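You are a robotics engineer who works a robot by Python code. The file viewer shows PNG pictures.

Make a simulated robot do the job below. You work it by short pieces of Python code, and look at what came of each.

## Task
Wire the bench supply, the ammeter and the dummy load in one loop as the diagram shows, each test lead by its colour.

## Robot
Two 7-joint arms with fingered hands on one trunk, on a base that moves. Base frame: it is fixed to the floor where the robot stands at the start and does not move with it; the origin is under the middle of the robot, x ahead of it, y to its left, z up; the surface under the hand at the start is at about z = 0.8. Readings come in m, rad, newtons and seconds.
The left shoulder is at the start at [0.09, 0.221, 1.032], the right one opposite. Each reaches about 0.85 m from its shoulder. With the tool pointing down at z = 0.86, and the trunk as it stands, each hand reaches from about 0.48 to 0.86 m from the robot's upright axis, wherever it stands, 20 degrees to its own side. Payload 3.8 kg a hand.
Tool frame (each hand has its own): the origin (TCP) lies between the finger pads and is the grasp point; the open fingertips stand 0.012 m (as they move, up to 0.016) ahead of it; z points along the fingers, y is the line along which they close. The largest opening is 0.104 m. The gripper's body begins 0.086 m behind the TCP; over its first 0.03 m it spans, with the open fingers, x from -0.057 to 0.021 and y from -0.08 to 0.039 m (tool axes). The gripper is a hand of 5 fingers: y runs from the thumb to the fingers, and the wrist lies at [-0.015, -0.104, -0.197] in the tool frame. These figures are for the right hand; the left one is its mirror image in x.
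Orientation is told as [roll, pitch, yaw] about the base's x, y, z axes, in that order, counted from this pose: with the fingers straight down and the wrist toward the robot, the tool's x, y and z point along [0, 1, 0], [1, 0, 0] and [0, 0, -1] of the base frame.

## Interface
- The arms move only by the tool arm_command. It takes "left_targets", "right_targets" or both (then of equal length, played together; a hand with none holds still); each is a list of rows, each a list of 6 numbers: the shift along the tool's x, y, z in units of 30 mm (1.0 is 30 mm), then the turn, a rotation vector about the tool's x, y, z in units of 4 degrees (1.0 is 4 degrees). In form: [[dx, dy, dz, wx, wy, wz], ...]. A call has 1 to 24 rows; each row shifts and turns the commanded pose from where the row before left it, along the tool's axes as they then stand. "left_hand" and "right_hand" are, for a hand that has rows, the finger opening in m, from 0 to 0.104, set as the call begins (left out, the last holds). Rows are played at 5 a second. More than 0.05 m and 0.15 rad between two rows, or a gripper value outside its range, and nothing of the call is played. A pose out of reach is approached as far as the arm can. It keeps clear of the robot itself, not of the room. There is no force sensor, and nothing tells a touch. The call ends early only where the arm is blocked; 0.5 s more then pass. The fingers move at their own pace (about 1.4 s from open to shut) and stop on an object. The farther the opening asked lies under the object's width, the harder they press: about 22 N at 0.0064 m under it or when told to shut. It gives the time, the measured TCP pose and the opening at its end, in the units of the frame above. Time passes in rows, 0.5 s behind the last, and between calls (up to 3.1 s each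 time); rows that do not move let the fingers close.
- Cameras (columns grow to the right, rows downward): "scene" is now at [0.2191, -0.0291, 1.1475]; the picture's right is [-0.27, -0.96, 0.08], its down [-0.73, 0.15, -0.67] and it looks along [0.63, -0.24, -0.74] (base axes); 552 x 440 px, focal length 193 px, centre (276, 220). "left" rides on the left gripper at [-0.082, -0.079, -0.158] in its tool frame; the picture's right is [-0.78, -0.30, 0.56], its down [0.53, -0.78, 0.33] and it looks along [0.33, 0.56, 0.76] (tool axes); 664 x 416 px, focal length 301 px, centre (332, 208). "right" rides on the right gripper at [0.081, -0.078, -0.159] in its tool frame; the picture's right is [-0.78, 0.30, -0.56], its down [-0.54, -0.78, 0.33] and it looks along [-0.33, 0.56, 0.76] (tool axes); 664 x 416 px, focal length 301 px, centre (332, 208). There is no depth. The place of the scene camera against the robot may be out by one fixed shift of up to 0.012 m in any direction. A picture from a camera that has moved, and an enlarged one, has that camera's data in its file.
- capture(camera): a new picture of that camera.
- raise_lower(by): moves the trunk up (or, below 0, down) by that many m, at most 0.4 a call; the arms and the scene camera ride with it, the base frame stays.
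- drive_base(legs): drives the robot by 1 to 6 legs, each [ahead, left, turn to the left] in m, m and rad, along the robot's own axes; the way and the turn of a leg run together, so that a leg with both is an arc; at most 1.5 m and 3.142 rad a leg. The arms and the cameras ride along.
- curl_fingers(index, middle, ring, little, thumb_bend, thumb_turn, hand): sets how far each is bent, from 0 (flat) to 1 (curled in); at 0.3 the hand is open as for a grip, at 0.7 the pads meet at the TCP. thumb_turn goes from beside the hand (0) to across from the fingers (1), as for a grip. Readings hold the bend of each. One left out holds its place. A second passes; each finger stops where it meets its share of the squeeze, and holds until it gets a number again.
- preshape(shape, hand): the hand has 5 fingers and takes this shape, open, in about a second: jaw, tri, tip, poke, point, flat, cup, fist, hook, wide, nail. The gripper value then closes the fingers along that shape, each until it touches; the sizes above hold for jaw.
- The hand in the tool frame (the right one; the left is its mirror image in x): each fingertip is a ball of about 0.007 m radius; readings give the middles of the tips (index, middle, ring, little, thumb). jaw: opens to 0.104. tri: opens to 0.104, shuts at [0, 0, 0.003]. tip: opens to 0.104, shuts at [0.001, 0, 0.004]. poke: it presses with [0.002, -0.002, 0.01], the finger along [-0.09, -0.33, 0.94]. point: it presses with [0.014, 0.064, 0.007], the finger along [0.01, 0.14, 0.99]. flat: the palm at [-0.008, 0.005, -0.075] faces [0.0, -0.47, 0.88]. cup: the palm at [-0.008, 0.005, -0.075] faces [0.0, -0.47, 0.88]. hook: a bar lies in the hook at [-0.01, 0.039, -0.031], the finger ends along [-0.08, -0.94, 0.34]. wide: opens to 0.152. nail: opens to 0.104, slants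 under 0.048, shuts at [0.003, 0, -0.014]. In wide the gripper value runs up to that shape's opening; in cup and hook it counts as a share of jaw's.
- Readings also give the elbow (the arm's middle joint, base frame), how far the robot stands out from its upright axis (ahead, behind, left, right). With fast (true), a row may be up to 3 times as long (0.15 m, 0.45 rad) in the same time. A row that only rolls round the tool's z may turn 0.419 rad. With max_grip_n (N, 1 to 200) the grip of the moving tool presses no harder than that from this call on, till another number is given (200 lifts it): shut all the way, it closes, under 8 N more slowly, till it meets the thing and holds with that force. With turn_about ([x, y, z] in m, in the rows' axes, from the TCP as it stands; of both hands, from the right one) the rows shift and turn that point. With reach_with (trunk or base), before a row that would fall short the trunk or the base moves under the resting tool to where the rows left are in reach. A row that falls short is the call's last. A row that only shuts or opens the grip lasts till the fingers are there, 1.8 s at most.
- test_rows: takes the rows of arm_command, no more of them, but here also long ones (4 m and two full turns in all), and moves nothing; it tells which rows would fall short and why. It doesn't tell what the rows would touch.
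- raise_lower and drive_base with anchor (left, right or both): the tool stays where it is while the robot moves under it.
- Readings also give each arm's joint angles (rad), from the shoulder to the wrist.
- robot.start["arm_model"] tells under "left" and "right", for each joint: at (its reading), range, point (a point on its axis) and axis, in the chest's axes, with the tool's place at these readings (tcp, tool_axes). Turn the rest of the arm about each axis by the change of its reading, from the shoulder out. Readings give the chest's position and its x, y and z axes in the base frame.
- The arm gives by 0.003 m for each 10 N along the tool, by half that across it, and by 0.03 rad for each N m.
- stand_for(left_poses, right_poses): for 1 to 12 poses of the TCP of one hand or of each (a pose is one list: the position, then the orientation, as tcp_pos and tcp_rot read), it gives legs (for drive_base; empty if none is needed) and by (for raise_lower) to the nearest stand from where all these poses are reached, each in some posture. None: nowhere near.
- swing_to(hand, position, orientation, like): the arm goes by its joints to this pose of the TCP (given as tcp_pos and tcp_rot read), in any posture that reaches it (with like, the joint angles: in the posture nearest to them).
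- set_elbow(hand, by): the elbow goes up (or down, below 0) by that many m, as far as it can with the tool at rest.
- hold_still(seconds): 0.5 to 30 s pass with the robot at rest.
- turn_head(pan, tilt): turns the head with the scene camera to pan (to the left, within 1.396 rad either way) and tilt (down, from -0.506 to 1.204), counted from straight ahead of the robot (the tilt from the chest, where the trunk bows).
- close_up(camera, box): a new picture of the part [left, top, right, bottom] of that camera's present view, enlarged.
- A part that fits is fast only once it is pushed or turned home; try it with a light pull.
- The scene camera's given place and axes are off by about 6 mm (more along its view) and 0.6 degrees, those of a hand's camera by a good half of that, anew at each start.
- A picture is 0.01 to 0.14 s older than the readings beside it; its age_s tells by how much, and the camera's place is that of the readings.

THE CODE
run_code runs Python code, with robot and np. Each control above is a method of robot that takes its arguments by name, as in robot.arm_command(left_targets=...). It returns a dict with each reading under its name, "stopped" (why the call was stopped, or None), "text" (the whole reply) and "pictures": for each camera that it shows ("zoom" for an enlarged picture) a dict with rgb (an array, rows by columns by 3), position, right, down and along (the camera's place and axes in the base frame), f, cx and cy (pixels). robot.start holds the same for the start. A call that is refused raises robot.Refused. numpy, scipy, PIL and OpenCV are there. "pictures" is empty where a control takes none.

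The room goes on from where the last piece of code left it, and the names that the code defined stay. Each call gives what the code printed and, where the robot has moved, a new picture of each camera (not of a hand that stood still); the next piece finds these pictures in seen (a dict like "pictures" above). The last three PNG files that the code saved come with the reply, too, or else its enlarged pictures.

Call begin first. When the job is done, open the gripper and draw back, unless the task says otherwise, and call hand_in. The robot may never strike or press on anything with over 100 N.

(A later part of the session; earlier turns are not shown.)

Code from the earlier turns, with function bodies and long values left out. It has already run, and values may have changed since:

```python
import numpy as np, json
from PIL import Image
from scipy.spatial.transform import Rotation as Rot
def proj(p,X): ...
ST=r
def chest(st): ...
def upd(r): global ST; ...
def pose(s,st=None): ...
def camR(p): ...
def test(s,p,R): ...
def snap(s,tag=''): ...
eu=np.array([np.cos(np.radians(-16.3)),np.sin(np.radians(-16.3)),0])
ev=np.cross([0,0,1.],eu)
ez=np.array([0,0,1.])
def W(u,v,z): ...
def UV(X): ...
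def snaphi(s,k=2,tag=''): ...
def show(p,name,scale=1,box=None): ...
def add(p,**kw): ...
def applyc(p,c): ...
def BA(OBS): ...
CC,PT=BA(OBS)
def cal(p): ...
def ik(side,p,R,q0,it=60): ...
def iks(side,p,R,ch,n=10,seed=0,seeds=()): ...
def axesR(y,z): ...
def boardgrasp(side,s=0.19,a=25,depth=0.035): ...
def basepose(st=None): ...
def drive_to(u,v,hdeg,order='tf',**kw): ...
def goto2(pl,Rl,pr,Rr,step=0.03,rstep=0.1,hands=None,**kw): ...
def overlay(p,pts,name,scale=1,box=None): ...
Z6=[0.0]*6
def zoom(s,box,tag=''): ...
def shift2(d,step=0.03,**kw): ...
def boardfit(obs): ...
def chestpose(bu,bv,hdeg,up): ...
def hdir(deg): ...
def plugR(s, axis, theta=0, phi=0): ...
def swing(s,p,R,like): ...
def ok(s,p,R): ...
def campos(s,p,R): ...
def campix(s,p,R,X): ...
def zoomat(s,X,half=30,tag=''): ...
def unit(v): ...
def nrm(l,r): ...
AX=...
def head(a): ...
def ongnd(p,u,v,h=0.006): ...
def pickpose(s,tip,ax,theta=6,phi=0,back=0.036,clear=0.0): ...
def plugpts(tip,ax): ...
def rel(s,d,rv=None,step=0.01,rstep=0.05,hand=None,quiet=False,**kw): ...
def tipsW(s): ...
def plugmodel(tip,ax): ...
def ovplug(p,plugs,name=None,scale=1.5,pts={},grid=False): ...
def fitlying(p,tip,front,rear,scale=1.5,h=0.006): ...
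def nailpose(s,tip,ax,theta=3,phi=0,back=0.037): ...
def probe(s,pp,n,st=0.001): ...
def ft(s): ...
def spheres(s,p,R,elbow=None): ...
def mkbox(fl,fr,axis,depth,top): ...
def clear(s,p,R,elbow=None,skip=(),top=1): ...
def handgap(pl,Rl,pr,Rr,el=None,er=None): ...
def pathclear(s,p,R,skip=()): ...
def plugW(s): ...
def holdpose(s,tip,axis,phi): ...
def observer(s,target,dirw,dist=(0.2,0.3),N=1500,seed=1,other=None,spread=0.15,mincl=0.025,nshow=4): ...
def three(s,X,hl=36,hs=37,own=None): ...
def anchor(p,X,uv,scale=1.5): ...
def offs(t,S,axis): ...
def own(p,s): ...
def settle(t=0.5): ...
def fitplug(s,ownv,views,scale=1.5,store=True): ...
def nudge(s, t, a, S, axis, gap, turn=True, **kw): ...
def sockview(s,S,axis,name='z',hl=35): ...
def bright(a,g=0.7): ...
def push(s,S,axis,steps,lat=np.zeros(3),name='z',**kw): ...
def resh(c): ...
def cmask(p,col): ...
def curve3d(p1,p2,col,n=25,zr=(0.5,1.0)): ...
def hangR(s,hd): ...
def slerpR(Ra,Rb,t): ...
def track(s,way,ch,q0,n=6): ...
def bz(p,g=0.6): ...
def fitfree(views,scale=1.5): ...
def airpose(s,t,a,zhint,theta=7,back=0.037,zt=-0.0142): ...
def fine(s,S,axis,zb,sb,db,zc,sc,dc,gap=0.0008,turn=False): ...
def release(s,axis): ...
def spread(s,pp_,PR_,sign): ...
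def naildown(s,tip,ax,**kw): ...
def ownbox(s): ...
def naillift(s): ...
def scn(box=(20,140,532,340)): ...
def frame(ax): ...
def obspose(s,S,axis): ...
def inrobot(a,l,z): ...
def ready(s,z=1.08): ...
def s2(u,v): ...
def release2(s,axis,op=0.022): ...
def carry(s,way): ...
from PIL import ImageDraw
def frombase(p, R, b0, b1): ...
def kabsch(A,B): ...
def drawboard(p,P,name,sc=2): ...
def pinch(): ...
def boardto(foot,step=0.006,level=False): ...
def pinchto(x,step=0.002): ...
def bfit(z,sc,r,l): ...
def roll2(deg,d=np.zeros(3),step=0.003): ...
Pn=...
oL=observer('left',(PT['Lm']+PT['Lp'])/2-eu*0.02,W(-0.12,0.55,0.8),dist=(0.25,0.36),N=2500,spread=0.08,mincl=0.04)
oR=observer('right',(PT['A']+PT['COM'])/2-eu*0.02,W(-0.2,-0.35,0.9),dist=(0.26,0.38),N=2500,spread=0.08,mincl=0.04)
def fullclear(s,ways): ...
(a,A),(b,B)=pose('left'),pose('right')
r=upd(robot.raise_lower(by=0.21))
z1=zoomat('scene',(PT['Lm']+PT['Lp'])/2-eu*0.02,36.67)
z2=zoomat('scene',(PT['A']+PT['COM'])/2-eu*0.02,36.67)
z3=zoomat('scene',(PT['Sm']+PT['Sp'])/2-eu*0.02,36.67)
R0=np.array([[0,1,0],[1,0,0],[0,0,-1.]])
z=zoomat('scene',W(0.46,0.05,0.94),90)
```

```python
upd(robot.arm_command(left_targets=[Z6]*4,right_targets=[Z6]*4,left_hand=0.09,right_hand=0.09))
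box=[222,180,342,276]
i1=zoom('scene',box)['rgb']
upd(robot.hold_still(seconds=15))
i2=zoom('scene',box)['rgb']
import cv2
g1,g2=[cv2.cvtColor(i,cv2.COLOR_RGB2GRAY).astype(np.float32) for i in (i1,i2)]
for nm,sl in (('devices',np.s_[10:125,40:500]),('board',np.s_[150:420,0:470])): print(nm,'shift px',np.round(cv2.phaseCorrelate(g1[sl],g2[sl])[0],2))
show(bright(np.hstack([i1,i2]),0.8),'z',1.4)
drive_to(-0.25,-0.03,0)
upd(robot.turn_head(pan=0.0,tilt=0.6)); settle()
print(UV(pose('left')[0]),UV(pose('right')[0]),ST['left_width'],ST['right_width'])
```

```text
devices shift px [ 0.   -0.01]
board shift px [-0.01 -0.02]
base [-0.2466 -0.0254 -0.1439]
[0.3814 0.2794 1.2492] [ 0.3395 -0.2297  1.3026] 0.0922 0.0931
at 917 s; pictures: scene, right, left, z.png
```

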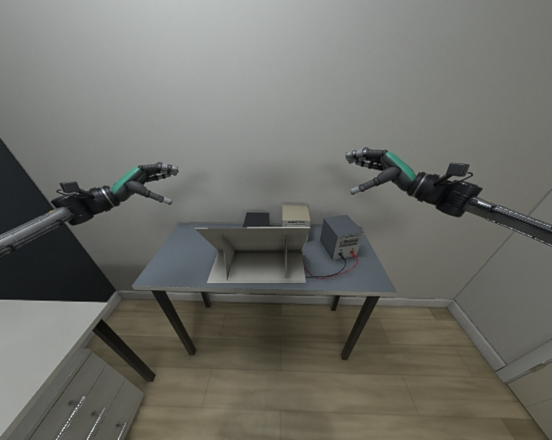

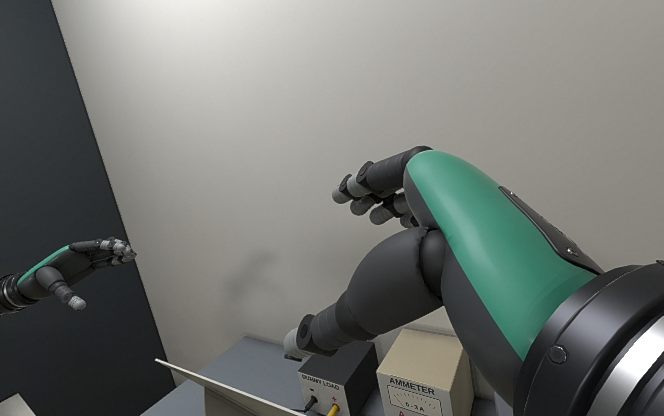

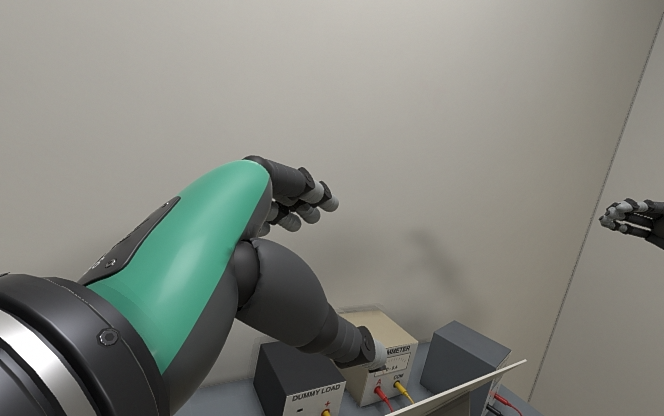

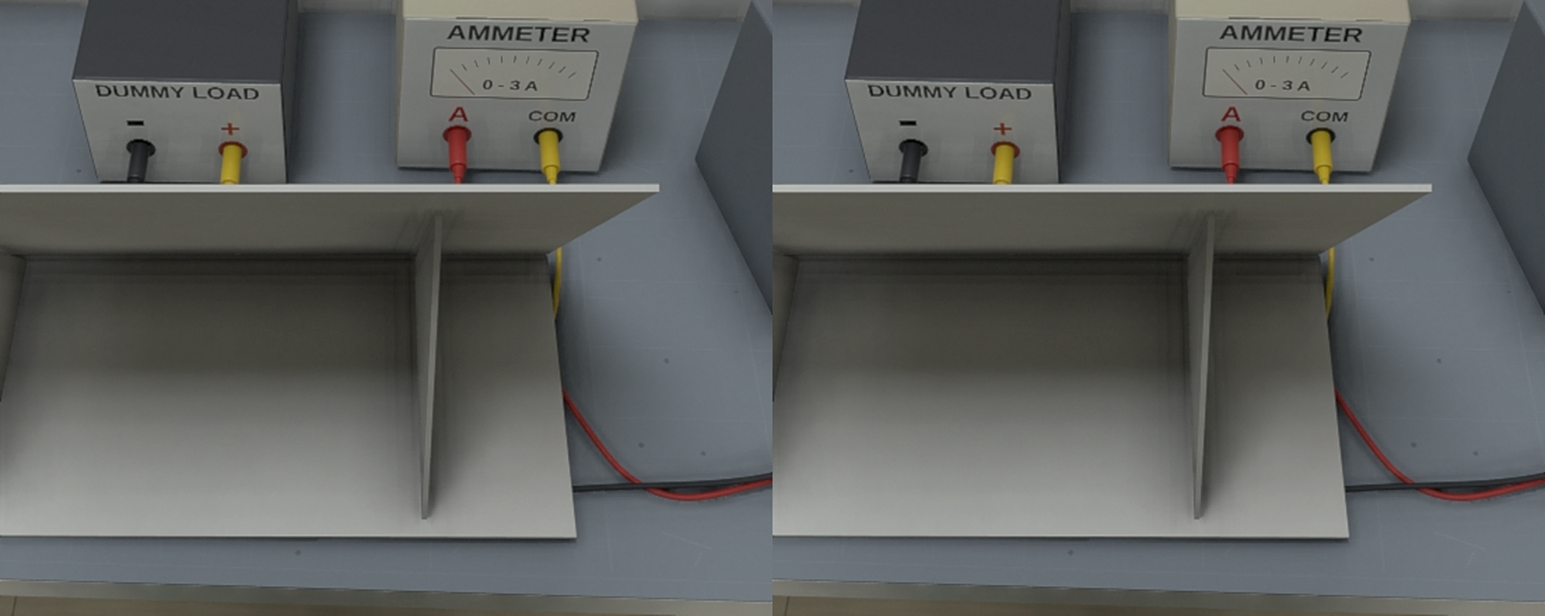

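Request:
hand_in()

```text
Handed in.
```

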